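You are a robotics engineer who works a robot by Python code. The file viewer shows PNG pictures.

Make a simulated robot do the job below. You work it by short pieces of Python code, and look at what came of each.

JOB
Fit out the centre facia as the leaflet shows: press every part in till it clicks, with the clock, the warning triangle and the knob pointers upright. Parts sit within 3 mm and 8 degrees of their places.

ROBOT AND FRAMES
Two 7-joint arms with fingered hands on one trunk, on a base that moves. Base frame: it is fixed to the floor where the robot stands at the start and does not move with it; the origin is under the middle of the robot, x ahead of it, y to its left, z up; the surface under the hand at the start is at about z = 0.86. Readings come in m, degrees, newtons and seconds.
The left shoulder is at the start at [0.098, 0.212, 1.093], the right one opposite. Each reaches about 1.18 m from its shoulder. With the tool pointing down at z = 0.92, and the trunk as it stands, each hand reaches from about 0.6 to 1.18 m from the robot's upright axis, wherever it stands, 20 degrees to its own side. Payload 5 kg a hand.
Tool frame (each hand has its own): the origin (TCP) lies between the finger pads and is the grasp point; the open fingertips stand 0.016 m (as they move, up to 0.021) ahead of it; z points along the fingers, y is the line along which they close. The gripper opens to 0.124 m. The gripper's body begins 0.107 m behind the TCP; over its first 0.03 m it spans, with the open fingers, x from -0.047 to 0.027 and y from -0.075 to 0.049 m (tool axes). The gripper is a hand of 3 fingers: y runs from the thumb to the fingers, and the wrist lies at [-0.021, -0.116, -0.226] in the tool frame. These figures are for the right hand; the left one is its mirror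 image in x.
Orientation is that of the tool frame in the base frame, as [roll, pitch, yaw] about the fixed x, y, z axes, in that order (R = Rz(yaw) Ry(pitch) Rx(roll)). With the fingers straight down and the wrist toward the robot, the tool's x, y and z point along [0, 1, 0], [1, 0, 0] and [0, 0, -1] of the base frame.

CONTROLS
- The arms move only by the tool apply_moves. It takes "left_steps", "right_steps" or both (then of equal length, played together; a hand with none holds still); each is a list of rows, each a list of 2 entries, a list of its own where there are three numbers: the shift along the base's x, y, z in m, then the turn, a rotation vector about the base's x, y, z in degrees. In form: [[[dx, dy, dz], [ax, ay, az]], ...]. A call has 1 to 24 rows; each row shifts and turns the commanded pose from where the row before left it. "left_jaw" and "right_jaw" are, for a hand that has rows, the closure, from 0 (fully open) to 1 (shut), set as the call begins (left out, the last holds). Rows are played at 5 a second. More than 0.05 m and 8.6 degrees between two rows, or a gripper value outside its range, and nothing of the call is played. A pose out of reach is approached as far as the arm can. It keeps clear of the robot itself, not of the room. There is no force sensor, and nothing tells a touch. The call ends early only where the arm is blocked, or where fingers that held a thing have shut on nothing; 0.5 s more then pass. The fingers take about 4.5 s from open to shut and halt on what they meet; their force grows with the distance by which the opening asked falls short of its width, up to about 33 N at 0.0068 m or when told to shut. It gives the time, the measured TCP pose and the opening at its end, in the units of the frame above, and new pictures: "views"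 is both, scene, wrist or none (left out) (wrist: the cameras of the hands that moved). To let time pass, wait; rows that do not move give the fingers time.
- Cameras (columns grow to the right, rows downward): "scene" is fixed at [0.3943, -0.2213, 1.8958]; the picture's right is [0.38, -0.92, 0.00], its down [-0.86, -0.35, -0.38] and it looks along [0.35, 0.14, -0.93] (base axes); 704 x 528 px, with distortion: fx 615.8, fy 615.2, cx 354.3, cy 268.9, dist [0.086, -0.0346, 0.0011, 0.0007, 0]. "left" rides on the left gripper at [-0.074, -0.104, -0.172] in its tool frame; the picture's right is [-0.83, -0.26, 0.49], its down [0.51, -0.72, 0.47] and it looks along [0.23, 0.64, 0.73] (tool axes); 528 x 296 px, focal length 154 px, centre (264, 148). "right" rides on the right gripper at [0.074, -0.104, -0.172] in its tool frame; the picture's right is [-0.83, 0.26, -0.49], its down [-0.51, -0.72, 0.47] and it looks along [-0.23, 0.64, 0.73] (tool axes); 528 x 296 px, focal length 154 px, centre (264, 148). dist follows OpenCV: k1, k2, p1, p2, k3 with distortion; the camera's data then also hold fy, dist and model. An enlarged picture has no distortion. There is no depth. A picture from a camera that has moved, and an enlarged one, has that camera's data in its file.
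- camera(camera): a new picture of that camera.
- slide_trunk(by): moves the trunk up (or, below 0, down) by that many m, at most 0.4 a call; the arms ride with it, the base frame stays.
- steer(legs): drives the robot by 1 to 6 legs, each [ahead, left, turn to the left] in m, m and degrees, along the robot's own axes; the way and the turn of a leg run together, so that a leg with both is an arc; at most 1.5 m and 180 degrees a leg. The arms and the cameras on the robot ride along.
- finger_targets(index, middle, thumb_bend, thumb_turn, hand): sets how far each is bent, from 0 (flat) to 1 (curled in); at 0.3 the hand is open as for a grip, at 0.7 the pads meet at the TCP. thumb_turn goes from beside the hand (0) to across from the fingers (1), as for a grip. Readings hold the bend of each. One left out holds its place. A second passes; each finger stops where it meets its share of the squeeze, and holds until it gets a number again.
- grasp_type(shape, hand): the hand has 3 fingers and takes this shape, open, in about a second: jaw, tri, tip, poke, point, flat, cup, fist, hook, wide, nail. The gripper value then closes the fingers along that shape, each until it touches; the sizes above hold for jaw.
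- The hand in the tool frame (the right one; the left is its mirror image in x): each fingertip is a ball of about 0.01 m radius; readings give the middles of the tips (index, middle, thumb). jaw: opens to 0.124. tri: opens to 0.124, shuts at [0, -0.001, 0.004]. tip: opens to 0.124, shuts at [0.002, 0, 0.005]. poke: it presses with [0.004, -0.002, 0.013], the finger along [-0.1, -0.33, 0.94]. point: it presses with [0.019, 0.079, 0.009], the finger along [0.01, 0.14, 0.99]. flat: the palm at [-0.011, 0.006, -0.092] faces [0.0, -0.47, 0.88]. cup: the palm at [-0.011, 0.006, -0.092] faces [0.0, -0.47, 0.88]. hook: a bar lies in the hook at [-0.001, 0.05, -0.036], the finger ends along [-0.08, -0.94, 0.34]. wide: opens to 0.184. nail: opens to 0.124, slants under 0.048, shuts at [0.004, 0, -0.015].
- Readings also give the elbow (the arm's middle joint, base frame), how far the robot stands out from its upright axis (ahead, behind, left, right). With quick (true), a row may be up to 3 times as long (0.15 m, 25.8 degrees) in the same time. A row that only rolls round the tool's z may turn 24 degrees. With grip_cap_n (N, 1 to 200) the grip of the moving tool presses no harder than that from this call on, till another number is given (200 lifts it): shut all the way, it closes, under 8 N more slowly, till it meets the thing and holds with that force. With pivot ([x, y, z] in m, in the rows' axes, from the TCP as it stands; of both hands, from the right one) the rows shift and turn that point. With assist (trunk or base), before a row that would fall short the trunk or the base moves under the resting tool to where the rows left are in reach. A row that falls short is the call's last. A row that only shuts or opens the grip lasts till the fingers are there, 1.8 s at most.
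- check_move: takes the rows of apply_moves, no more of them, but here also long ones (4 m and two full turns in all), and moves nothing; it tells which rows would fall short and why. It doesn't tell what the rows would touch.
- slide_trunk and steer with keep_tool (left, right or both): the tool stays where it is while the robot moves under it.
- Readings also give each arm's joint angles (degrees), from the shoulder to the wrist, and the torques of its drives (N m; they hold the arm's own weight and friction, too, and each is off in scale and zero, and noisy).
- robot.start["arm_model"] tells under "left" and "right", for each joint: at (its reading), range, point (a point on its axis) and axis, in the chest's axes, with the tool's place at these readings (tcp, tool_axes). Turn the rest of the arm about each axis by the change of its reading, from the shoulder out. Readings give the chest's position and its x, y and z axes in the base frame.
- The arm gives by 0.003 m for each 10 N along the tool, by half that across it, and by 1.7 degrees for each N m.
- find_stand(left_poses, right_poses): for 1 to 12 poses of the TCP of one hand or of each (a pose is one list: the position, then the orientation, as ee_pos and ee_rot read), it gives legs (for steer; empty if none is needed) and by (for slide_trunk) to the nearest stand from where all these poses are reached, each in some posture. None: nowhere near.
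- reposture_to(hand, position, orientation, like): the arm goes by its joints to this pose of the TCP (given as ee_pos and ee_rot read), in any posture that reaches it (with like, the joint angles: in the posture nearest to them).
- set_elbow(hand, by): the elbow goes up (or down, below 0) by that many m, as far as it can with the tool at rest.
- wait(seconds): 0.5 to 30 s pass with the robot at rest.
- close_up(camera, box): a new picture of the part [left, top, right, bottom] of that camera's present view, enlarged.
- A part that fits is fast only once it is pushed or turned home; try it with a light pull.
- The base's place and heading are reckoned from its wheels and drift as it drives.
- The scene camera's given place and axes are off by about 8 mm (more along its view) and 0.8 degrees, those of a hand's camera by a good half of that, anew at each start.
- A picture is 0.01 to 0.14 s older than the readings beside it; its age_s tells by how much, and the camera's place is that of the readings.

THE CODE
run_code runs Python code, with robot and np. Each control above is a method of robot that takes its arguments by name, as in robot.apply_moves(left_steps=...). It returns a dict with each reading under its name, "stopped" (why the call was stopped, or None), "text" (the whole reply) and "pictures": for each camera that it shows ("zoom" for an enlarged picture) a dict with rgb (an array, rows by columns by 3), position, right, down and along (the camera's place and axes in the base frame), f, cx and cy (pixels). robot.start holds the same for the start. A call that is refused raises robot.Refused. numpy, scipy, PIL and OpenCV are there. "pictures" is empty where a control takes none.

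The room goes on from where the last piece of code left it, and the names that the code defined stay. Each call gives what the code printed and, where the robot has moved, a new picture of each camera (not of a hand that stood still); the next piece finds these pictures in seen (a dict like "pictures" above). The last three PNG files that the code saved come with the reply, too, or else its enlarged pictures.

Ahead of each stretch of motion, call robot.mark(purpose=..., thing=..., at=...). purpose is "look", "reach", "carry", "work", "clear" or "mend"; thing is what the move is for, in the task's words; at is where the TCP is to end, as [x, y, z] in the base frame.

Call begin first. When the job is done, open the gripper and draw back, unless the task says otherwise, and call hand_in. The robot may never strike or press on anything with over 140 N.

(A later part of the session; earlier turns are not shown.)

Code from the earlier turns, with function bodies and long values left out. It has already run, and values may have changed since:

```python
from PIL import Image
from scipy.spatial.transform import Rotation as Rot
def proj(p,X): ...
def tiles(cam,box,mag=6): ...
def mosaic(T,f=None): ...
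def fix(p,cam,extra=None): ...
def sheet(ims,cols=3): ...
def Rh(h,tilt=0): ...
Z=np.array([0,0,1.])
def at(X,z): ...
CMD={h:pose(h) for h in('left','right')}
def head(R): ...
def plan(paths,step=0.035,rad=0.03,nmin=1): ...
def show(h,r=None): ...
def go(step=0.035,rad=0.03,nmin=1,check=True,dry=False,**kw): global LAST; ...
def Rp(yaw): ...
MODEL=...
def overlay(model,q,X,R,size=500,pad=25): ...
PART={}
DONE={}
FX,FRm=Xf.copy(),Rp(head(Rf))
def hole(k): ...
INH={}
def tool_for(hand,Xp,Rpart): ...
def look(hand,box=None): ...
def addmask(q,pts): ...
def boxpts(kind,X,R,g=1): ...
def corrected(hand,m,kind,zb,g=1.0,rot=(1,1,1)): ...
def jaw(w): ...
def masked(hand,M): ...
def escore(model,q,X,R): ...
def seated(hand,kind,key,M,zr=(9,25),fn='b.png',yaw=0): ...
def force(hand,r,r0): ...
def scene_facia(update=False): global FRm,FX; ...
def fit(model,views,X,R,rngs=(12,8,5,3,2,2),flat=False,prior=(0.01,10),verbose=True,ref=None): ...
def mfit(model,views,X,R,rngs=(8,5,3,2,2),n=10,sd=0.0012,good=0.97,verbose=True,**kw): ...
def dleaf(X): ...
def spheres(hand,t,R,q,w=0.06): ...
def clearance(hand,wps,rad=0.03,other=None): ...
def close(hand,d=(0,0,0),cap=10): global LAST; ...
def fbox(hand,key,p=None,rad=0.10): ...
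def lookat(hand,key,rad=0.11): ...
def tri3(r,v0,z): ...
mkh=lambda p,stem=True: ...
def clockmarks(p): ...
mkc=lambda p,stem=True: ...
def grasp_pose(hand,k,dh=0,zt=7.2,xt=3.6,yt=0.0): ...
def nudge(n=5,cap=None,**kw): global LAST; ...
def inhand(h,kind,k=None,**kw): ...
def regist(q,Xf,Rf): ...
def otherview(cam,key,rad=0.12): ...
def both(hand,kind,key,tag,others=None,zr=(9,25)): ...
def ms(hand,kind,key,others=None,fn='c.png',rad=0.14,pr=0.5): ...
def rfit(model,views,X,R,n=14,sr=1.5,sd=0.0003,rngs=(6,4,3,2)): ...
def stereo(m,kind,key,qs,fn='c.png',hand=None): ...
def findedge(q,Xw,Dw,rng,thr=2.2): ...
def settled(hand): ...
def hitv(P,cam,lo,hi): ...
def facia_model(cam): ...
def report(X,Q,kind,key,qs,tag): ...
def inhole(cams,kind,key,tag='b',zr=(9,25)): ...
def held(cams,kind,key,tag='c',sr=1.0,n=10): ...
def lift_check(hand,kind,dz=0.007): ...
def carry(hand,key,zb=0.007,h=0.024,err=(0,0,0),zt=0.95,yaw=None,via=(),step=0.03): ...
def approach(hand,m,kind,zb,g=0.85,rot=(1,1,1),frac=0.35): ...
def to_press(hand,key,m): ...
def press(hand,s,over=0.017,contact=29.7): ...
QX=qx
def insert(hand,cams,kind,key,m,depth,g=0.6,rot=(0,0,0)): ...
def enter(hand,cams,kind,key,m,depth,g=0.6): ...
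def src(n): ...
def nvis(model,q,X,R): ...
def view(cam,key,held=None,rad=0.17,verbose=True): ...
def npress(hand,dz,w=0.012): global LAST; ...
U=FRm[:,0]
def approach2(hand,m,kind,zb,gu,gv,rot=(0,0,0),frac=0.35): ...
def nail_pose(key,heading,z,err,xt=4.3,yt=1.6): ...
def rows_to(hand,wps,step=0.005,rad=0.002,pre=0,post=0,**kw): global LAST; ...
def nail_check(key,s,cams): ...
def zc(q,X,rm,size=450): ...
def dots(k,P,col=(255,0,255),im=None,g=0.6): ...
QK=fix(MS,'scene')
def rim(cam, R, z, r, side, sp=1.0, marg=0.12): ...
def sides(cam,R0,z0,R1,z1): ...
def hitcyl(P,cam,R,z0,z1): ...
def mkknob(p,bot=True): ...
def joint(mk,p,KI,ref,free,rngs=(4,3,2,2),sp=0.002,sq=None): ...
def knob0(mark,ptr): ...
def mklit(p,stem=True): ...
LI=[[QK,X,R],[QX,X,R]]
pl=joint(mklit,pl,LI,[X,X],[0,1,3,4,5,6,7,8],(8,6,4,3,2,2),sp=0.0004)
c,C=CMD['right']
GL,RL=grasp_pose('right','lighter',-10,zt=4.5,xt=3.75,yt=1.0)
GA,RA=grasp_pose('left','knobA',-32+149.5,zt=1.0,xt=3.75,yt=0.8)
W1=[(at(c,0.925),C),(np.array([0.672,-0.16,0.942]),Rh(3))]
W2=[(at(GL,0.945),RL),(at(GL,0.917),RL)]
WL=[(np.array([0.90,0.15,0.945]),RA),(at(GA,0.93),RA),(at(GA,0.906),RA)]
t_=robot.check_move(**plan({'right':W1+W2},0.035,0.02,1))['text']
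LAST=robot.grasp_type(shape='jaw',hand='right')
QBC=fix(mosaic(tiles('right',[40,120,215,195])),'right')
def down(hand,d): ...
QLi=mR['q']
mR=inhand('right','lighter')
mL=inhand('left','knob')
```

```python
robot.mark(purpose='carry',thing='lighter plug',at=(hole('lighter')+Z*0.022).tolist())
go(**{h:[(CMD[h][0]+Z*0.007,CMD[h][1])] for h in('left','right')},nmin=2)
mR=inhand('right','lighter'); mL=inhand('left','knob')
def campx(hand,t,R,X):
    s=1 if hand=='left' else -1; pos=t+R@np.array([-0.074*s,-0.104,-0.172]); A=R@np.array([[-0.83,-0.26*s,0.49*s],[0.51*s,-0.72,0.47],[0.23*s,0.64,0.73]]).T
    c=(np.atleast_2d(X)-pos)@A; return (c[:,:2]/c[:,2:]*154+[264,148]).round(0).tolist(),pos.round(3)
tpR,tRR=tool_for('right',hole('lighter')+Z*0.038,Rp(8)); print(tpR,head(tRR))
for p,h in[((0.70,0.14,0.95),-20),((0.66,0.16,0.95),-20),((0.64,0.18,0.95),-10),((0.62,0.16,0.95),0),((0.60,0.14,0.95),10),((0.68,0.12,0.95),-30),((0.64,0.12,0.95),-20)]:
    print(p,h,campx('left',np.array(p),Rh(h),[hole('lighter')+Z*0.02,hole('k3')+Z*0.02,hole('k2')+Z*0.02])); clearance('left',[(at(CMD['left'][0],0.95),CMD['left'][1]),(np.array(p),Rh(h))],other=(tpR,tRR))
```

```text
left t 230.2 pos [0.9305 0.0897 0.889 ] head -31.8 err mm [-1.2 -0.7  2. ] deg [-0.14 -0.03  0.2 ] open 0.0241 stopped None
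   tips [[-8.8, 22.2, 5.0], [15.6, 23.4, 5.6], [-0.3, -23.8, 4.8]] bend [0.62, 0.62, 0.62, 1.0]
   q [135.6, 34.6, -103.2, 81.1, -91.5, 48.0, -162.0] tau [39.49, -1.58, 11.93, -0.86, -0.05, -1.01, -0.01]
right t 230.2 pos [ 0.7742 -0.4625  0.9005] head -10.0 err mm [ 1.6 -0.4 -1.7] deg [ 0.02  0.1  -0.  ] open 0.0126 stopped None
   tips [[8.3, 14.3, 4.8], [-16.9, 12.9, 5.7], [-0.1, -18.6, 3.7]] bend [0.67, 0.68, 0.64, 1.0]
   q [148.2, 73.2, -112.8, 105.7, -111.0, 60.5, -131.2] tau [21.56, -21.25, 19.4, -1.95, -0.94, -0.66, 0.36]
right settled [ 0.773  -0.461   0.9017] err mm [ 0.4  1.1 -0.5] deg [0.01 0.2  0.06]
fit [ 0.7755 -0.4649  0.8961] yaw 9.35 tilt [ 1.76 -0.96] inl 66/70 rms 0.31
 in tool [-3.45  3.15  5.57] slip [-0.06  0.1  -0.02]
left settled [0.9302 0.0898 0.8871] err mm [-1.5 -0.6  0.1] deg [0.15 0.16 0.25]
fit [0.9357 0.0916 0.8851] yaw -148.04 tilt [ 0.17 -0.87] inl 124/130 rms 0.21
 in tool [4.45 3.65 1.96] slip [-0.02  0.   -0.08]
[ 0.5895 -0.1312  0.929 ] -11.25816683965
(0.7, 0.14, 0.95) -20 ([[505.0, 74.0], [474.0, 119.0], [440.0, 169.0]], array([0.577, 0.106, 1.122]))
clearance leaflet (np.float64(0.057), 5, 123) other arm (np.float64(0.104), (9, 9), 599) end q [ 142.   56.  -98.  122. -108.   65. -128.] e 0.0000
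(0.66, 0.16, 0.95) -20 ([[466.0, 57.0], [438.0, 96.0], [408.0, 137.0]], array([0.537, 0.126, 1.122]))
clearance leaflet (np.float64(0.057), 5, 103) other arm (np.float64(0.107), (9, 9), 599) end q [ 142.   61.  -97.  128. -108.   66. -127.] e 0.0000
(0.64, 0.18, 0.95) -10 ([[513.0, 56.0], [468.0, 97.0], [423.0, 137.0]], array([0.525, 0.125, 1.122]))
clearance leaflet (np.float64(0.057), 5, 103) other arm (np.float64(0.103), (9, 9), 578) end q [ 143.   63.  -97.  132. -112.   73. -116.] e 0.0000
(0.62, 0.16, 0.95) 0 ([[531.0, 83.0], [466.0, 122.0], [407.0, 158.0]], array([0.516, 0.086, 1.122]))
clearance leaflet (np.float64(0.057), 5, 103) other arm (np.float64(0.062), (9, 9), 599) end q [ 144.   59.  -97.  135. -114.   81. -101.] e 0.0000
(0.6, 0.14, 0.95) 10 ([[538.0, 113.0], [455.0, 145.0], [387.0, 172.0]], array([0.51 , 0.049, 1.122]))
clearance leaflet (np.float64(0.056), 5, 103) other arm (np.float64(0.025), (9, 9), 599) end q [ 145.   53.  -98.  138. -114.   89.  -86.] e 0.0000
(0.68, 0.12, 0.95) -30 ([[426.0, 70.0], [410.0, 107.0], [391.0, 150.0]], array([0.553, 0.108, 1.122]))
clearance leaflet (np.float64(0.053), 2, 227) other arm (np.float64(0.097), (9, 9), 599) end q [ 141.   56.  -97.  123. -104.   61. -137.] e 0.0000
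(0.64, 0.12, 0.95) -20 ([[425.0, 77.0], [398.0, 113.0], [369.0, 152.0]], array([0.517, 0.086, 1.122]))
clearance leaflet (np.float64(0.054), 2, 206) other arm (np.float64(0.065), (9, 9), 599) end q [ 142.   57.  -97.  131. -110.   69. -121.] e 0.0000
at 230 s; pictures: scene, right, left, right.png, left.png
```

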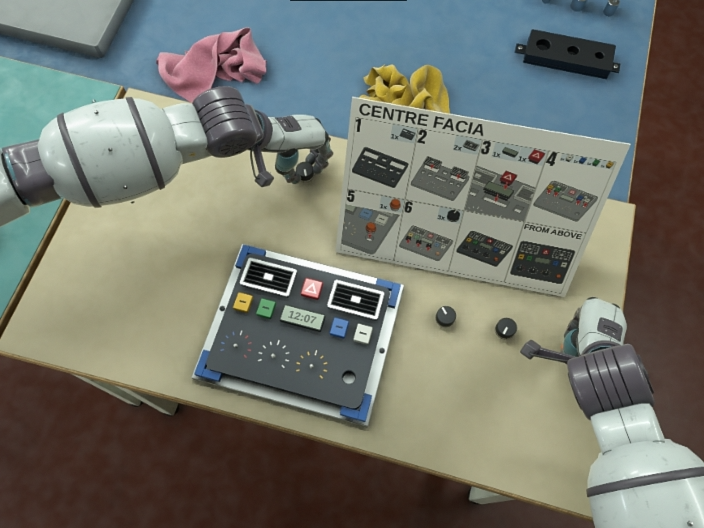

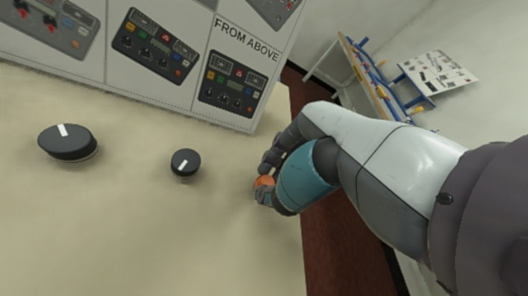

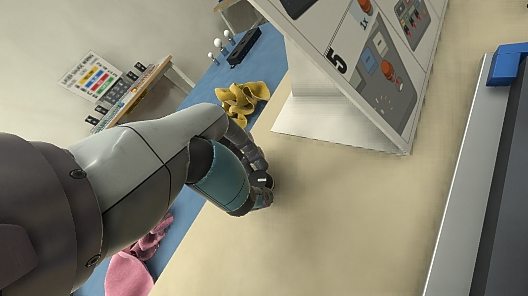

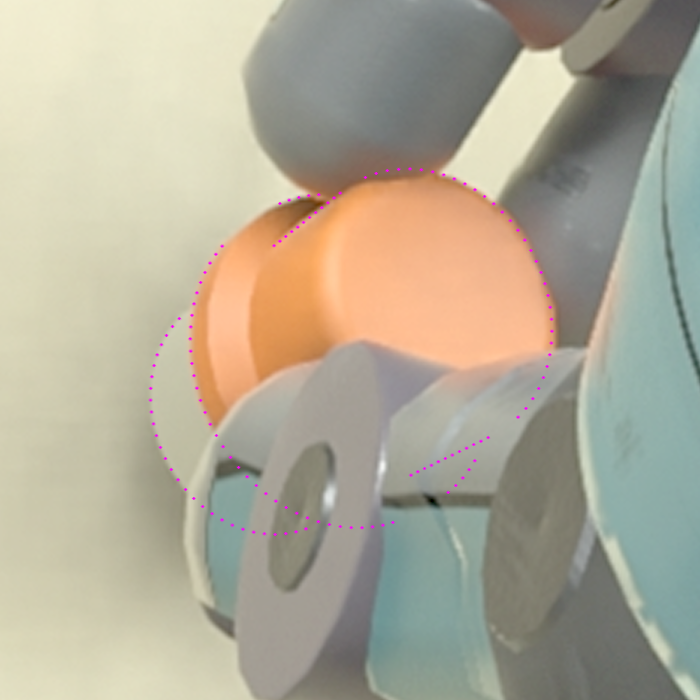

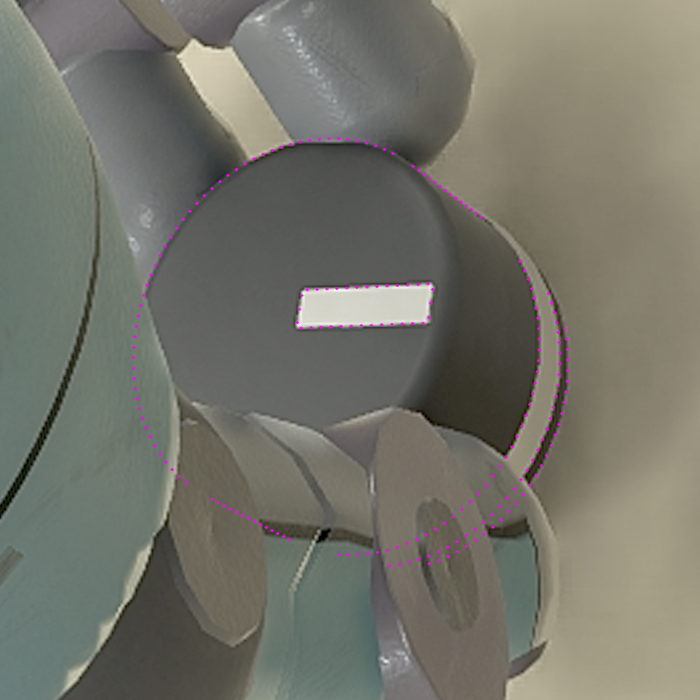

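```python
c,C=CMD['right']; x,Q=INH['right']; tR=Rot.from_rotvec(np.radians([-0.6,-1.0,0])).as_matrix()@Rh(-4); tp=hole('lighter')+Z*0.038-tR@x
WR=[(at(c,0.945),C),(at(tp,0.95),tR),(tp,tR)]
c2,C2=CMD['left']; WL=[(at(c2,0.925),C2),(np.array([0.87,0.125,0.94]),Rh(-29)),(np.array([0.67,0.14,0.94]),Rh(-20))]
cl=clearance('right',WR,0.02,other=WL[-1])+clearance('left',WL,0.02,other=WR[-1]); assert min(cl)>0.03
go(right=WR,left=WL,step=0.03,rad=0.02)
def held(cams,kind,key,tag='c',sr=1.0,n=10,hh=42):
    hand=cams[0]; settled(hand); qs=[view(c,key,hh) for c in cams]; t,R=qs[0]['tool']; x,Q=INH[hand]
    X,Q=rfit(kind,qs,t+R@x,R@Q,n=n,sr=sr); o=report(X,Q,kind,key,qs,tag)
    print('    in-hand change',((R.T@(X-t)-x)*1e3).round(2),np.degrees(Rot.from_matrix(R.T@Q@INH[hand][1].T).as_rotvec()).round(2),'arm err uvz',(FRm.T@(t-CMD[hand][0])*1e3).round(2))
    INH[hand]=(R.T@(X-t),R.T@Q); return o
m=held(['right','left'],'lighter','lighter')
```

```text
clearance leaflet (np.float64(0.053), 0, 0) other arm (np.float64(0.107), (9, 9), 578) end q [ 140.   54.  -95.  140. -118.   88.  -90.] e 0.0000
clearance leaflet (np.float64(0.062), 5, 61) other arm (np.float64(0.107), (9, 9), 599) end q [ 141.   58.  -98.  127. -110.   66. -125.] e 0.0000
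left t 234.1 pos [0.668  0.1368 0.9422] head -19.8 err mm [-2.  -3.2  2.2] deg [-0.14 -0.38  0.2 ] open 0.025 stopped None
   tips [[-8.5, 22.5, 5.1], [16.1, 22.4, 4.4], [-0.4, -24.3, 2.7]] bend [0.62, 0.62, 0.62, 1.0]
   q [148.1, 57.0, -105.4, 127.4, -109.2, 62.5, -122.6] tau [25.53, -5.4, 11.2, -1.52, -0.49, -0.61, 0.04]
right t 234.1 pos [ 0.59   -0.1305  0.9279] head -4.2 err mm [ 0.9  1.1 -1.1] deg [ 0.02 -0.06 -0.19] open 0.0134 stopped None
   tips [[9.6, 15.7, 4.5], [-16.9, 12.9, 5.7], [-0.1, -18.6, 3.7]] bend [0.67, 0.68, 0.64, 1.0]
   q [148.2, 53.2, -104.5, 140.2, -117.1, 83.5, -86.5] tau [22.44, -10.95, 15.28, -3.29, -1.35, 0.07, 0.43]
right settled [ 0.5892 -0.1309  0.9276] err mm [ 0.2  0.8 -1.4] deg [-0.02  0.14 -0.23]
fit [ 0.5773 -0.0045  0.8843] yaw 5.90 tilt [ 0.08 -0.01] inl 783/817 rms 0.30
    of 864 tries 2
fit [ 0.5785 -0.0036  0.8857] yaw 5.96 tilt [ 0.15 -0.18] inl 839/878 rms 0.31
    of 890 tries 2
  starts [151, 151, 151, 151, 151, 150, 150, 150, 150, 150]
fit [ 0.5927 -0.1341  0.9243] yaw 14.08 tilt [-0.01 -1.38] inl 152/167 rms 0.31
 == lighter top [-1.11  0.78 38.74] bottom [-1.85  0.86  7.75] rot [0.25 1.36 8.09] | in tool [-3.54  2.57  4.7 ] TCP rel [-5.11 -1.2  43.36]
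    in-hand change [-0.09 -0.58 -0.87] [-0.61  1.26  1.09] arm err uvz [-1.09  1.4  -0.12]
at 234 s; pictures: scene, right, left, c.png
```

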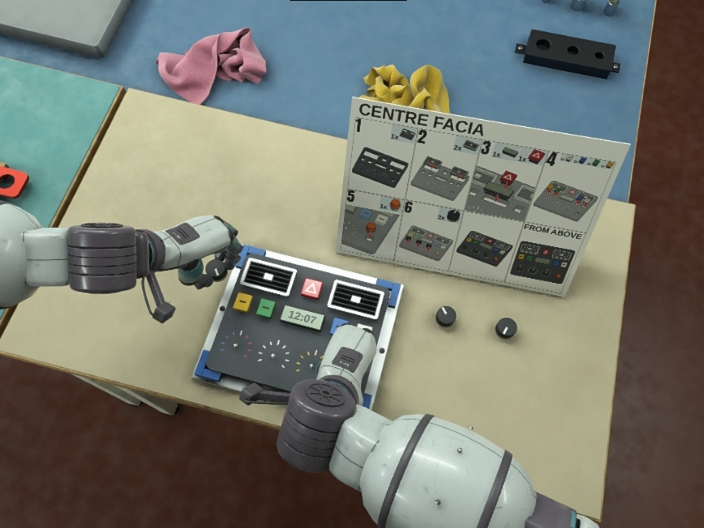

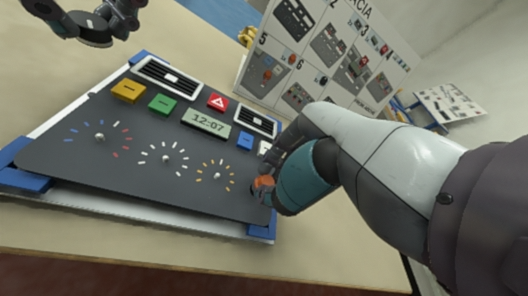

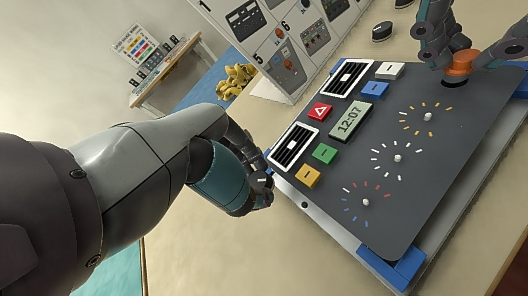

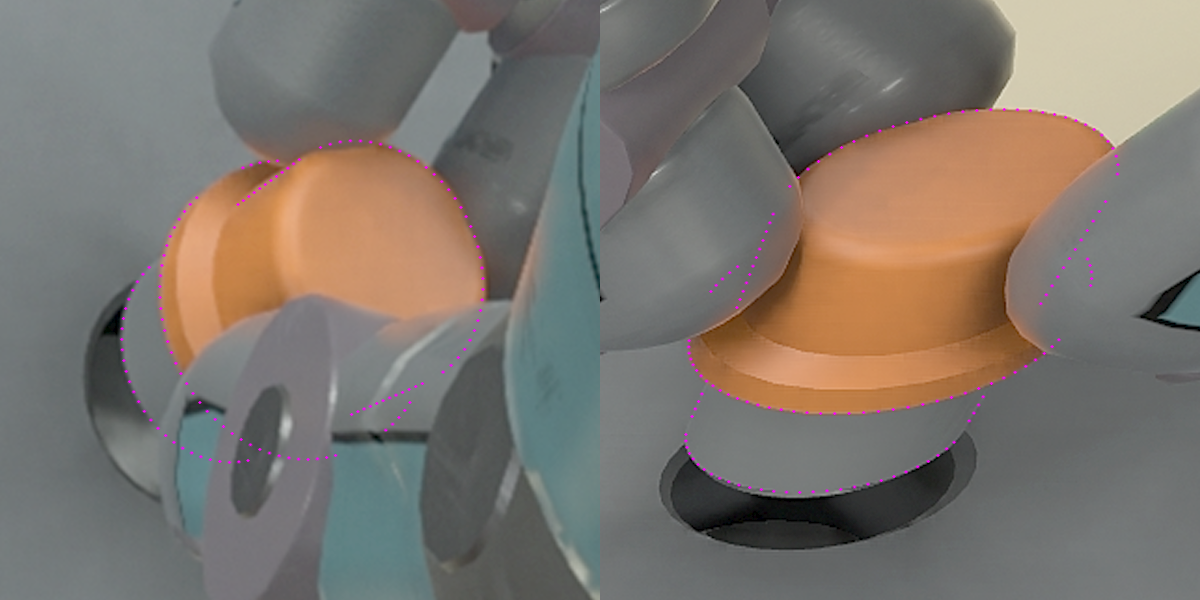

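```python
def joint2(mk,p,groups,free,rngs=(4,3,2,2),pw=0.5):
    # groups: [views,X,R,flat]
    p=np.array(p,float); p00=p.copy(); nf=len(free); n=len(groups); X00=[g[1].copy() for g in groups]
    for rng in rngs:
        A=[];b=[]
        for i,(qs,X,R,flat) in enumerate(groups):
            o=nf+6*i
            for q in qs:
                cam=(q['position']-X)@R*1e3; E=mk(p)(cam); P=np.array([e[0] for e in E])/1e3; T=np.array([e[1] for e in E])
                m_,nn,ok=findedge(q,X+P@R.T,T@R.T,rng); u0=proj(q,X+P@R.T); r=((u0-m_)*nn).sum(1); J=np.zeros((len(P),nf+6*n))
                for j,f in enumerate(free):
                    p2=p.copy(); p2[f]+=1e-4; E2=mk(p2)(cam)
                    if len(E2)!=len(E): p2[f]-=2e-4; E2=mk(p2)(cam)
                    if len(E2)==len(E): J[:,j]=((proj(q,X+np.array([e[0] for e in E2])@R.T/1e3)-u0)*nn).sum(1)/(p2[f]-p[f])
                for k in range(3):
                    J[:,o+k]=((proj(q,X+np.eye(3)[k]*1e-6+P@R.T)-u0)*nn).sum(1)/1e-3
                    J[:,o+3+k]=((proj(q,X+P@(Rot.from_rotvec(np.eye(3)[k]*np.radians(1e-3)).as_matrix()@R).T)-u0)*nn).sum(1)/1e-3
                w=ok/np.sqrt(1+(r/max(.4,rng/5))**2); A.append(J*w[:,None]); b.append(-r*w)
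            I=np.eye(nf+6*n)
            for k in range(3): A.append(I[o+k][None]*0.3); b.append([(X00[i][k]-X[k])*1e3*0.3])
            for k in range(3): A.append(I[o+3+k][None]*(100 if flat and k<2 else 0.2)); b.append([0])
        for j,f in enumerate(free): A.append(I[j][None]*pw); b.append([(p00[f]-p[f])*pw])
        x=np.linalg.lstsq(np.concatenate(A),np.concatenate(b),rcond=None)[0]; p[free]+=x[:nf]
        for i,g in enumerate(groups): o=nf+6*i; g[1]=g[1]+x[o:o+3]/1e3; g[2]=Rot.from_rotvec(np.radians(x[o+3:o+6])).as_matrix()@g[2]
    print(p.round(2)); return p
def mklit2(p,stem=True):
    f=mklit(p,stem); return lambda cam: f(cam)+rim(cam,p[3],p[2],0,-1,marg=.4)+rim(cam,p[5],p[4],0,-1,marg=.5)
p0=pl.copy(); p0[2]=-12.6; p0[3]=10.9
G=[[m['qs'],m['X'],m['Q'],False],[[QLi],np.array([0.7738,-0.4652,0.8898]),Rp(0),True],[[QX],LI[1][1],Rp(0),True],[[QK],LI[0][1],Rp(0),True]]
pl2=joint2(mklit2,p0,G,[0,1,2,3,4,5,6,7,8],(5,4,3,2,2,2))
Image.fromarray(sheet([overlay(mklit2(pl2),q,g[1],g[2],450,20) for g in G for q in g[0]],3)).save('a.png')
report(G[0][1],G[0][2],'lighter','lighter',m['qs'],None);
```

```text
[ 11.01   2.46 -12.25  10.89 -14.21  13.43 -17.25  10.51 -30.69   0.5 ]
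 == lighter top [-1.04  0.78 38.63] bottom [-1.76  0.88  7.64] rot [0.29 1.31 8.09] | in tool [-3.61  2.58  4.81] TCP rel [-5.11 -1.2  43.36]
at 234 s; pictures: a.png
```

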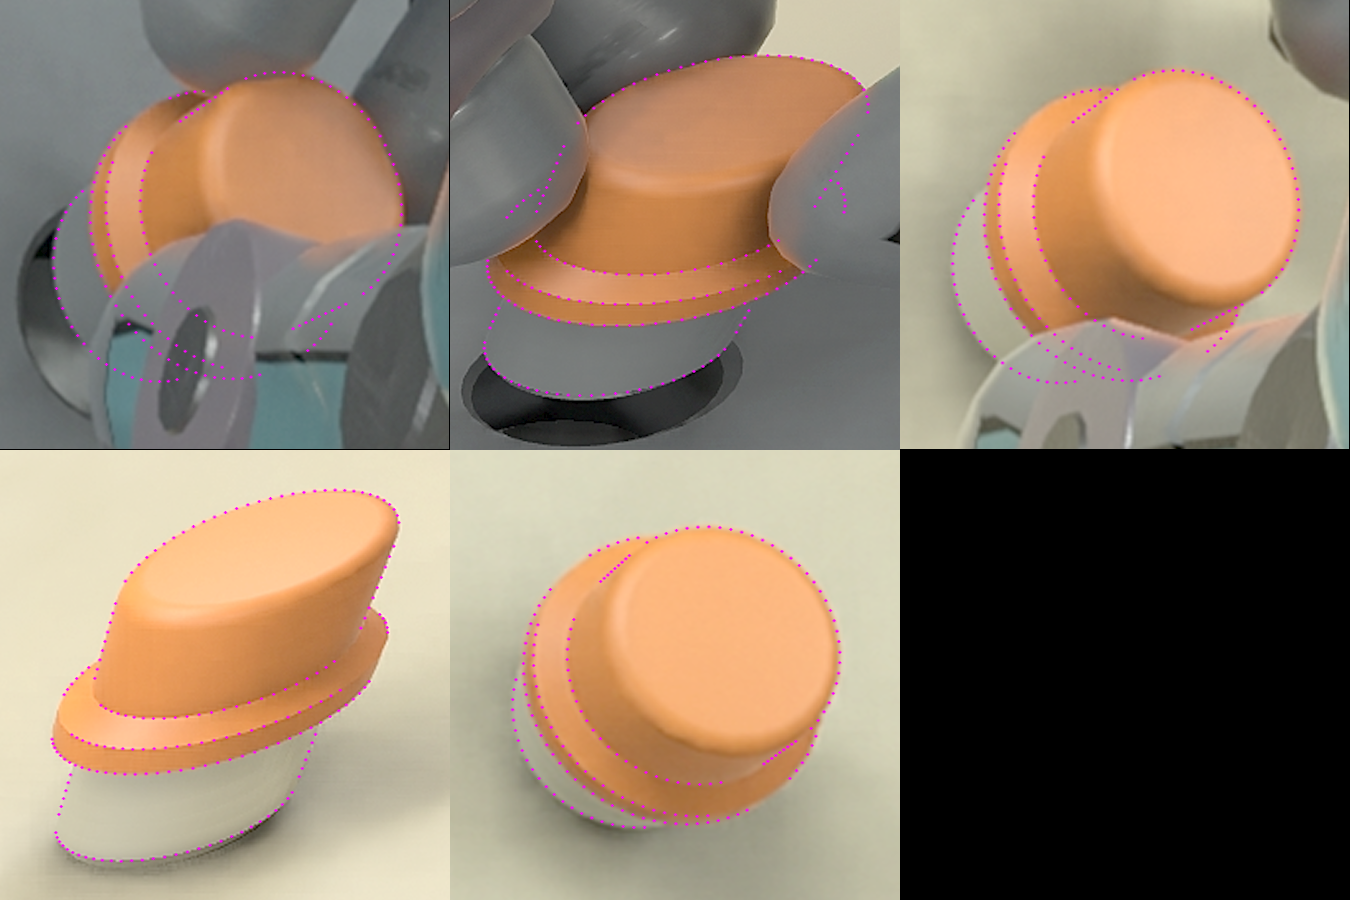

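```python
MODEL['lighter']=mklit2(pl2); MODEL['lighter_cap']=mklit2(pl2,False)
r1=approach2('right',m,'lighter',1.8,0.7,0.7,(1,1,0)); m=held(['right','left'],'lighter','lighter',n=6)
```

```text
right t 235.1 pos [ 0.5888 -0.1332  0.9243] head -4.2 err mm [ 0.1 -1.1  1.3] deg [ 0.22  0.11 -0.2 ] open 0.0134 stopped None
   tips [[9.6, 15.7, 4.5], [-16.9, 12.9, 5.7], [-0.1, -18.6, 3.7]] bend [0.67, 0.68, 0.64, 1.0]
   q [148.0, 52.8, -104.9, 140.2, -117.5, 84.3, -86.7] tau [21.83, -10.53, 14.79, -2.59, -1.54, 0.32, 0.52]
right settled [ 0.5894 -0.132   0.9231] err mm [0.7 0.1 0.2] deg [ 0.24  0.09 -0.09]
fit [ 0.5781 -0.004   0.8846] yaw 5.99 tilt [-0.05 -0.1 ] inl 776/816 rms 0.29
    of 863 tries 1
fit [ 0.5775 -0.0042  0.8858] yaw 6.01 tilt [ 0.2  -0.11] inl 814/851 rms 0.31
    of 889 tries 1
  starts [231, 231, 228, 228, 228, 224]
fit [ 0.5919 -0.1359  0.9197] yaw 14.29 tilt [ 0.09 -0.16] inl 229/242 rms 0.24
 == lighter top [ 0.53 -0.17 34.17] bottom [ 0.44 -0.21  3.17] rot [-0.06  0.17  8.29] | in tool [-3.58  2.56  4.73] TCP rel [-3.6  -2.11 38.74]
    in-hand change [-0.04 -0.01  0.03] [-0.09 -0.01 -0.16] arm err uvz [-0.03  0.93  1.29]
at 235 s; pictures: scene, right, c.png
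```

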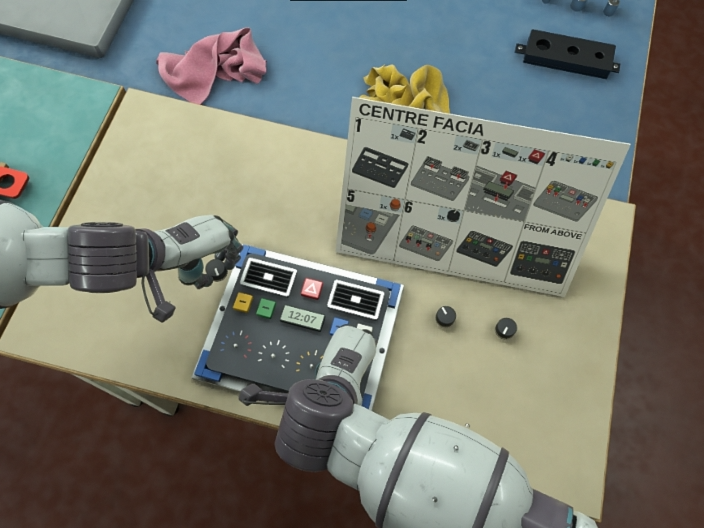

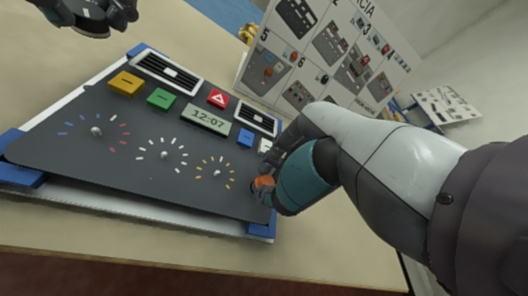

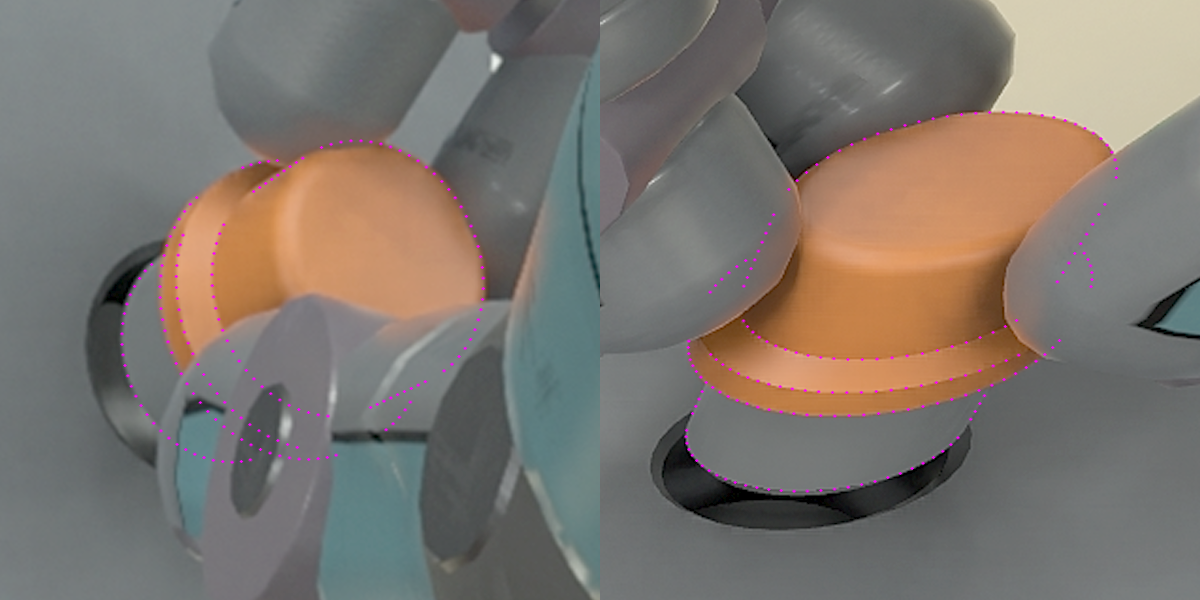

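```python
rF=LAST
m,ok=enter('right',['right','left'],'lighter','lighter',m,-10.5,0.5)
```

```text
right t 236.1 pos [ 0.5911 -0.1331  0.9185] head -4.2 err mm [ 2.4 -1.2  0.7] deg [ 0.22  0.11 -0.2 ] open 0.0134 stopped None
   tips [[9.6, 15.7, 4.5], [-16.9, 12.9, 5.7], [-0.1, -18.6, 3.7]] bend [0.67, 0.68, 0.64, 1.0]
   q [147.3, 52.7, -105.3, 140.3, -118.4, 84.2, -86.4] tau [22.04, -10.75, 14.91, -2.74, -1.51, 0.14, 0.37]
   force on world N [-0.   0.5  0.1]
right settled [ 0.5894 -0.1298  0.9164] err mm [ 0.6  2.  -1.4] deg [ 0.25  0.11 -0.06]
fit [ 0.5777 -0.0018  0.8842] yaw 6.03 tilt [-0.01 -0.11] inl 770/813 rms 0.29
    of 863 tries 2
fit [ 0.5775 -0.0042  0.8858] yaw 6.01 tilt [ 0.19 -0.1 ] inl 826/868 rms 0.31
    of 890 tries 1
  starts [173, 173, 173, 172]
fit [ 0.5922 -0.1359  0.9134] yaw 13.49 tilt [ 0.08 -0.19] inl 175/188 rms 0.24
 == lighter top [ 0.6   0.06 27.89] bottom [ 0.49  0.03 -3.11] rot [-0.05  0.2   7.49] | in tool [-3.56  2.57  4.7 ] TCP rel [-3.51 -1.89 32.43]
    in-hand change [ 0.02  0.   -0.03] [0.04 0.02 0.8 ] arm err uvz [0.28 1.05 0.15]
right t 237.2 pos [ 0.59   -0.1317  0.9108] head -4.3 err mm [1.3 0.2 0.4] deg [ 0.21  0.01 -0.3 ] open 0.0134 stopped None
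   tips [[9.6, 15.7, 4.5], [-16.9, 12.9, 5.7], [-0.1, -18.6, 3.7]] bend [0.67, 0.68, 0.64, 1.0]
   q [146.5, 52.7, -105.6, 140.4, -119.4, 84.1, -86.0] tau [22.21, -10.44, 14.84, -2.72, -1.53, 0.3, 0.44]
   force on world N [-0.1 -0.1  0.4]
right settled [ 0.5897 -0.1319  0.9099] err mm [ 0.9 -0.1 -0.5] deg [ 0.15  0.1  -0.14]
fit [ 0.5783 -0.0038  0.8849] yaw 5.96 tilt [-0.04 -0.01] inl 773/828 rms 0.29
    of 862 tries 2
fit [ 0.5775 -0.0042  0.8857] yaw 6.01 tilt [ 0.19 -0.1 ] inl 830/871 rms 0.31
    of 890 tries 1
  starts [174, 173, 173, 173]
fit [ 0.5921 -0.1361  0.906 ] yaw 13.52 tilt [ 0.27 -0.49] inl 174/187 rms 0.23
 == lighter top [ 0.79 -0.02 20.44] bottom [  0.51  -0.14 -10.56] rot [-0.18  0.53  7.52] | in tool [-3.6   2.62  4.74] TCP rel [-3.36 -2.02 25.03]
    in-hand change [-0.04  0.05  0.05] [ 0.18  0.28 -0.04] arm err uvz [0.43 0.92 0.13]
at 237 s; pictures: scene, right, c.png
```

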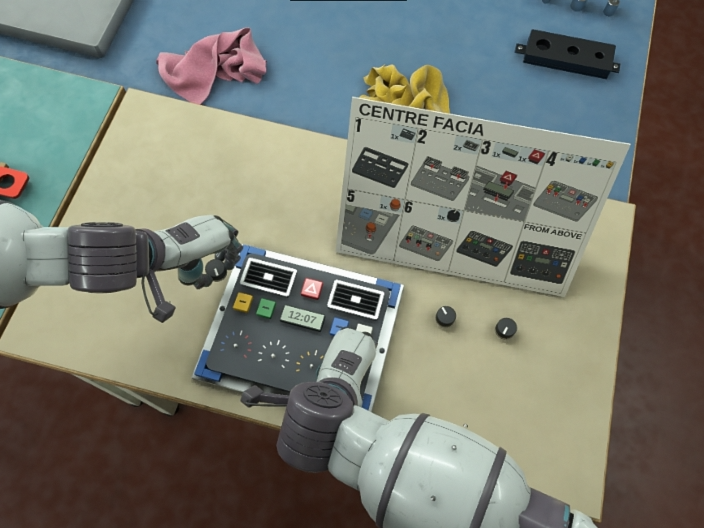

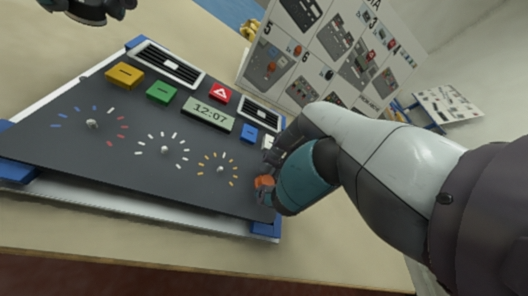

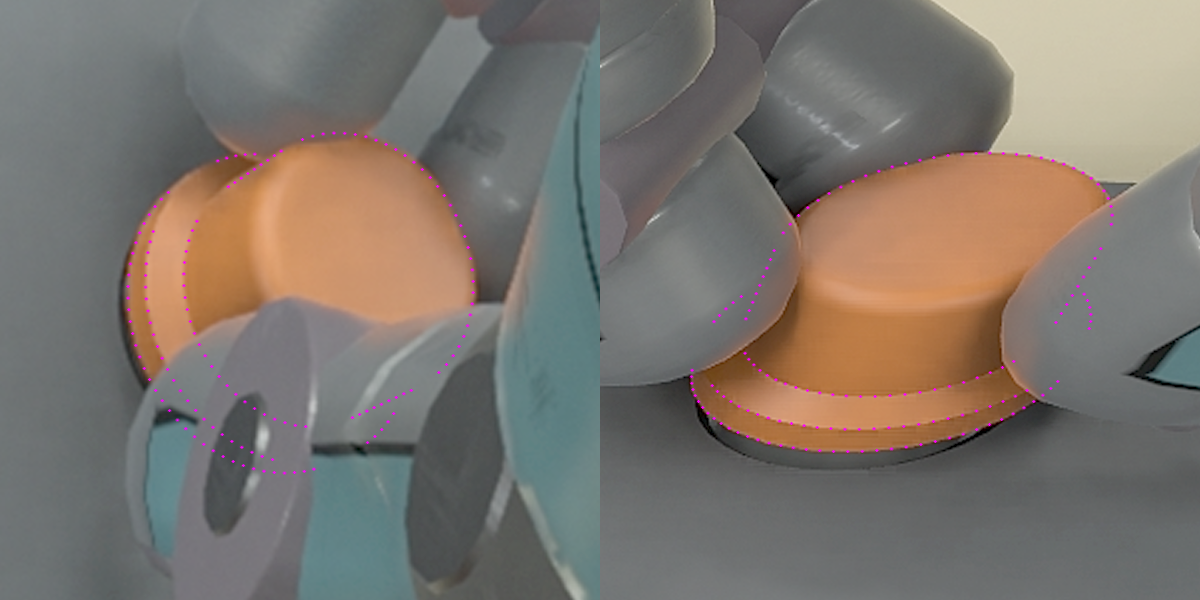

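```python
robot.mark(purpose='work',thing='lighter plug',at=(hole('lighter')+Z*0.021).tolist())
c,C=CMD['right']; cSeat=c-U*0.0005-Z*0.0033
rows_to('right',[(cSeat-Z*0.0075,C)],step=0.004); force('right',LAST,rF)
s=inhole(['right','left'],'lighter_cap','lighter',zr=(15,24))
```

```text
right t 238.4 pos [ 0.5907 -0.1314  0.9054] head -4.3 err mm [ 2.  -0.   5.8] deg [ 0.29 -0.29 -0.29] open 0.0145 stopped None
   tips [[7.7, 13.8, 4.1], [-15.2, 11.3, 4.1], [-0.1, -18.6, 3.7]] bend [0.68, 0.69, 0.64, 1.0]
   q [145.8, 52.5, -105.8, 140.3, -120.5, 84.1, -85.6] tau [18.33, -12.36, 11.04, -2.49, -0.61, -0.17, 0.5]
   force on world N [ 1.1  2.  -9.2]
right settled [ 0.5888 -0.1309  0.9049] err mm [0.1 0.5 5.3] deg [ 0.21 -0.14 -0.12]
fit [ 0.577  -0.0034  0.8849] yaw 6.00 tilt [-0.02 -0.11] inl 780/824 rms 0.30
    of 868 tries 1
fit [ 0.5789 -0.0025  0.8859] yaw 5.95 tilt [0.14 0.03] inl 813/849 rms 0.32
    of 917 tries 2
fit [ 0.5921 -0.1354  0.9027] yaw 5.99 tilt [ 0.18 -0.29] inl 166/180 rms 0.24
 == lighter top [ 0.12  0.04 17.2 ] bottom [ -0.05  -0.04 -13.8 ] rot [-0.15  0.31 -0.01] | in tool [-3.73  2.27  3.18] TCP rel [-4.06 -1.58 20.21]
at 238 s; pictures: scene, right, b.png
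```

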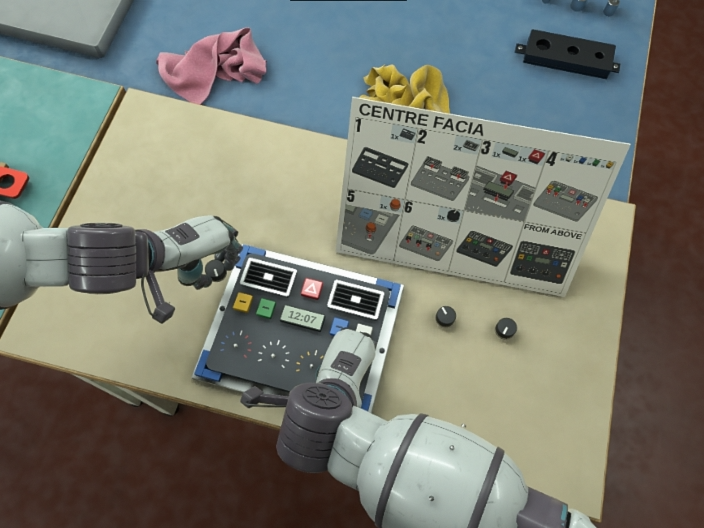

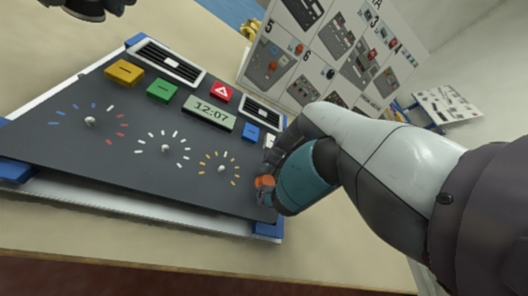

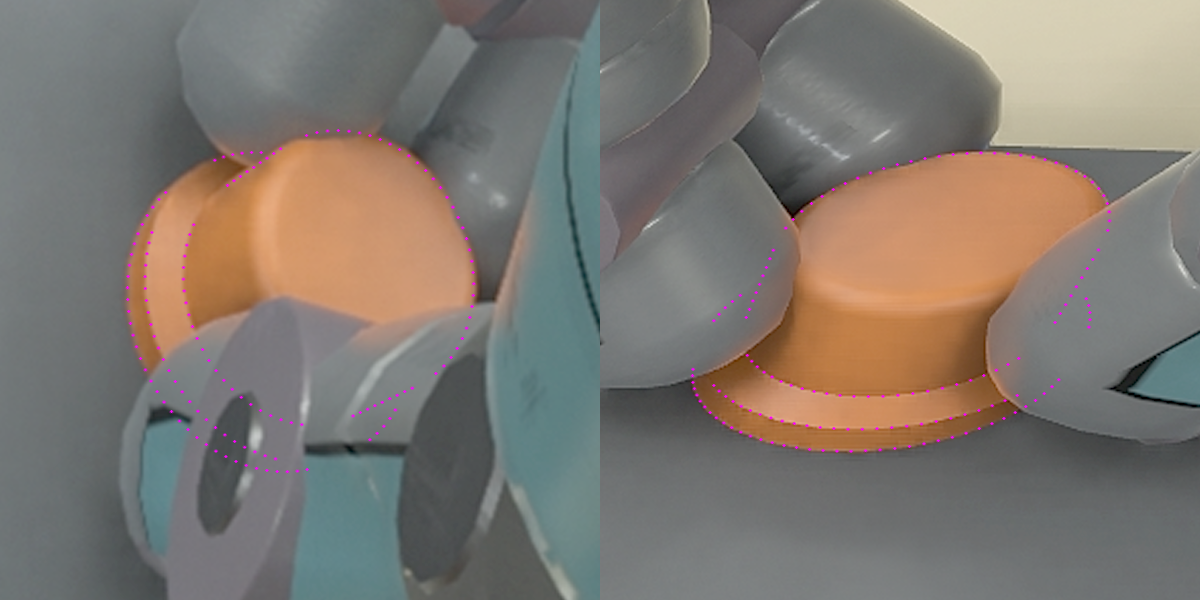

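```python
rows_to('right',[(cSeat+Z*0.002,C)],step=0.005); force('right',LAST,rF)
s=inhole(['right','left'],'lighter_cap','lighter',zr=(15,24))
```

```text
right t 239.3 pos [ 0.5908 -0.1323  0.9073] head -4.3 err mm [ 2.1 -0.9 -1.8] deg [ 0.21  0.01 -0.3 ] open 0.0132 stopped None
   tips [[8.3, 13.6, 4.9], [-15.0, 13.2, 4.3], [-0.1, -18.6, 3.7]] bend [0.67, 0.68, 0.64, 1.0]
   q [146.0, 52.6, -105.4, 140.4, -119.8, 84.2, -85.8] tau [22.91, -9.69, 16.7, -2.97, -1.85, 0.23, 0.42]
   force on world N [-0.2 -0.   3.3]
right settled [ 0.5907 -0.1306  0.9068] err mm [ 2.   0.8 -2.4] deg [ 0.25  0.17 -0.06]
fit [ 0.579  -0.0033  0.8849] yaw 6.15 tilt [0.01 0.05] inl 776/825 rms 0.30
    of 868 tries 3
fit [ 0.5794 -0.0032  0.8863] yaw 6.08 tilt [0.11 0.1 ] inl 835/881 rms 0.31
    of 915 tries 1
fit [ 0.5921 -0.1354  0.9028] yaw 5.99 tilt [ 0.03 -0.28] inl 159/180 rms 0.22
 == lighter top [ 0.1   0.03 17.24] bottom [ -0.05   0.02 -13.76] rot [-0.    0.28 -0.01] | in tool [-3.71  2.7   4.64] TCP rel [-4.17 -2.01 21.74]
at 239 s; pictures: scene, b.png
```

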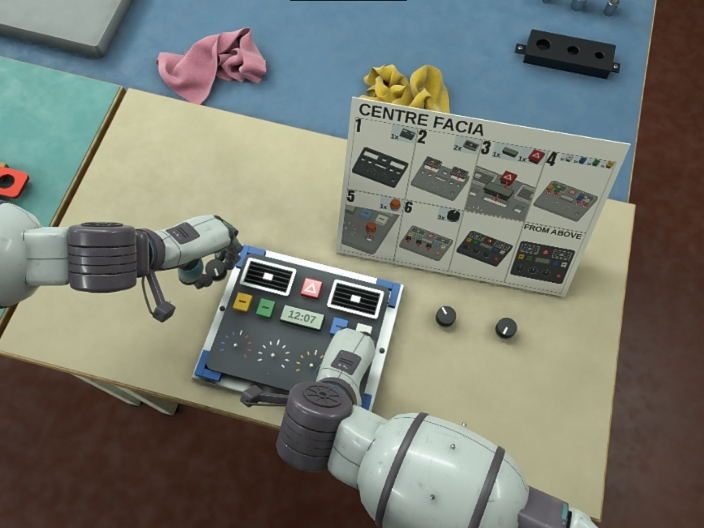

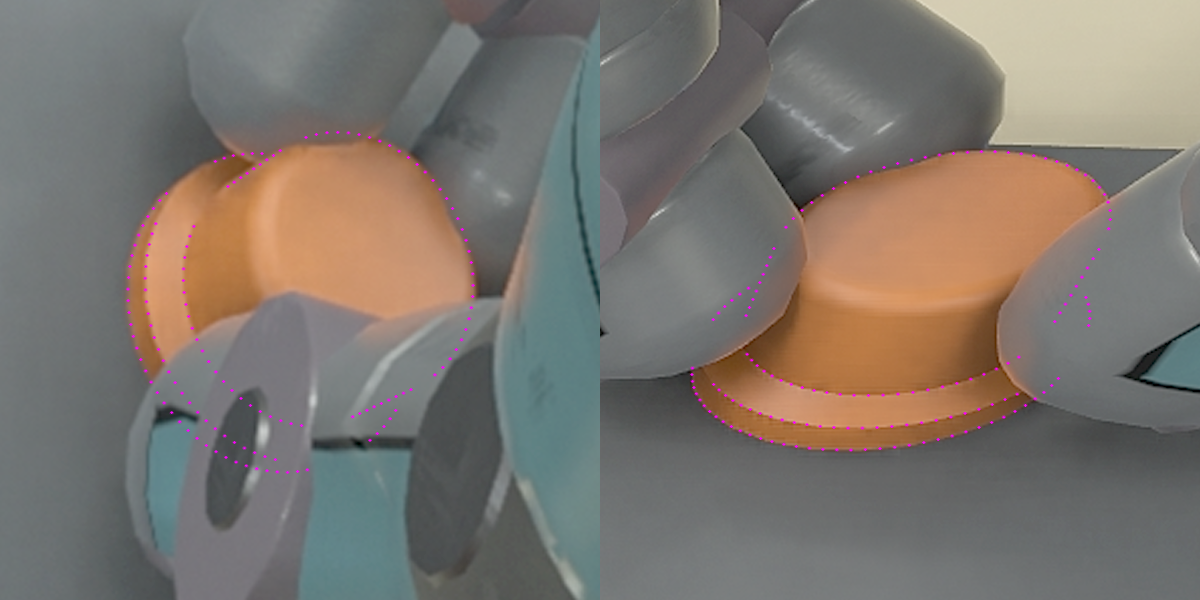

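```python
DONE['lighter']='lighter'
for k in 'BC':
    X,R=mfit('knob',[QBC],*PART['knob'+k],(12,8,5,3,2),n=8,flat=True,prior=(0.002,3))
tpA,tRA=tool_for('left',hole('k1')+Z*0.040,FRm); print(tpA,head(tRA))
c,C=CMD['right']
for h in(0,10,20):
    GB,RB=grasp_pose('right','knobB',h-47.6,zt=0.5,xt=3.9,yt=2.2)
    WB=[(at(c,0.945),C),(at(GB,0.945),RB),(at(GB,0.906),RB)]
    print(h,campx('right',GB,RB,hole('k1')+Z*0.03)); clearance('right',WB,0.02); go(right=WB,dry=True); clearance('right',[(GB,RB),(GB+Z*.01,RB)],0.02,other=(tpA,tRA))
for p,h in[((0.66,-0.24,0.94),0),((0.64,-0.25,0.94),0),((0.66,-0.25,0.94),10),((0.70,-0.25,0.94),15)]:
    print(p,h,campx('right',np.array(p),Rh(h),hole('k1')+Z*0.03)); clearance('left',[(at(tpA,0.945),Rh(50)),(at(tpA,0.944),tRA),(tpA,tRA)],other=(np.array(p),Rh(h)))
for p,h in[((0.62,0.34,0.96),-20),((0.60,0.34,0.96),-10),((0.58,0.36,0.96),0)]:
    print(p,h,campx('left',np.array(p),Rh(h),[hole('k2')+Z*0.03,hole('k3')+Z*0.03]))
```

```text
fit [ 0.7561 -0.2534  0.8782] yaw 47.69 tilt [-0. -0.] inl 212/214 rms 0.31
fit [ 0.7742 -0.3576  0.8782] yaw 170.20 tilt [ 0. -0.] inl 209/211 rms 0.27
[0.577  0.0619 0.9275] 122.27938708066051
0 ([[9126.0, 98.0]], array([ 0.651, -0.175,  1.054]))
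clearance leaflet (np.float64(0.037), 0, 599) other arm (np.float64(0.1), (9, 9), 41) end q [ 135.   61.  -96.  117. -117.   70. -119.] e 0.0000
CHECK: every row is in reach
right fingertips at the last pose, as now bent (base frame): [[0.769, -0.242, 0.901], [0.768, -0.265, 0.901], [0.736, -0.25, 0.903]]
clearance leaflet (np.float64(0.027), 0, 578) other arm (np.float64(0.009), (9, 17), 289) end q [ 135.   61.  -98.  117. -118.   68. -118.] e 0.0000
10 ([[-1506.0, -177.0]], array([ 0.639, -0.195,  1.054]))
clearance leaflet (np.float64(0.037), 0, 599) other arm (np.float64(0.1), (9, 9), 41) end q [ 135.   63.  -96.  115. -113.   64. -131.] e 0.0000
CHECK: every row is in reach
right fingertips at the last pose, as now bent (base frame): [[0.767, -0.24, 0.901], [0.769, -0.263, 0.901], [0.735, -0.253, 0.903]]
clearance leaflet (np.float64(0.027), 0, 578) other arm (np.float64(0.018), (9, 17), 247) end q [ 135.   63.  -98.  116. -114.   62. -130.] e 0.0000
20 ([[-473.0, -122.0]], array([ 0.63 , -0.216,  1.054]))
clearance leaflet (np.float64(0.038), 0, 599) other arm (np.float64(0.1), (9, 9), 41) end q [ 134.   64.  -96.  114. -106.   59. -144.] e 0.0000
CHECK: every row is in reach
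right fingertips at the last pose, as now bent (base frame): [[0.764, -0.238, 0.901], [0.771, -0.26, 0.901], [0.736, -0.257, 0.903]]
clearance leaflet (np.float64(0.028), 0, 578) other arm (np.float64(0.02), (17, 17), 82) end q [ 135.   64.  -98.  114. -107.   57. -143.] e 0.0000
(0.66, -0.24, 0.94) 0 ([[-168.0, 94.0]], array([ 0.556, -0.166,  1.112]))
clearance leaflet (np.float64(0.164), 1, 0) other arm (np.float64(0.014), (17, 9), 475) end q [ 154.   21. -115.  110.  -56.  104.   21.] e 0.0000
(0.64, -0.25, 0.94) 0 ([[-131.0, 72.0]], array([ 0.536, -0.176,  1.112]))
clearance leaflet (np.float64(0.164), 1, 0) other arm (np.float64(0.027), (17, 9), 433) end q [ 154.   21. -115.  110.  -56.  104.   21.] e 0.0000
(0.66, -0.25, 0.94) 10 ([[-70.0, 47.0]], array([ 0.545, -0.195,  1.112]))
clearance leaflet (np.float64(0.164), 1, 0) other arm (np.float64(0.044), (17, 9), 454) end q [ 154.   21. -115.  110.  -56.  104.   21.] e 0.0000
(0.7, -0.25, 0.94) 15 ([[-111.0, 41.0]], array([ 0.58 , -0.205,  1.112]))
clearance leaflet (np.float64(0.164), 1, 0) other arm (np.float64(0.052), (17, 9), 475) end q [ 154.   21. -115.  110.  -56.  104.   21.] e 0.0000
(0.62, 0.34, 0.96) -20 ([[463.0, 30.0], [489.0, -4.0]], array([0.497, 0.306, 1.132]))
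(0.6, 0.34, 0.96) -10 ([[504.0, 35.0], [549.0, -6.0]], array([0.485, 0.285, 1.132]))
(0.58, 0.36, 0.96) 0 ([[579.0, 30.0], [658.0, -20.0]], array([0.476, 0.286, 1.132]))
at 239 s; pictures: scene
```

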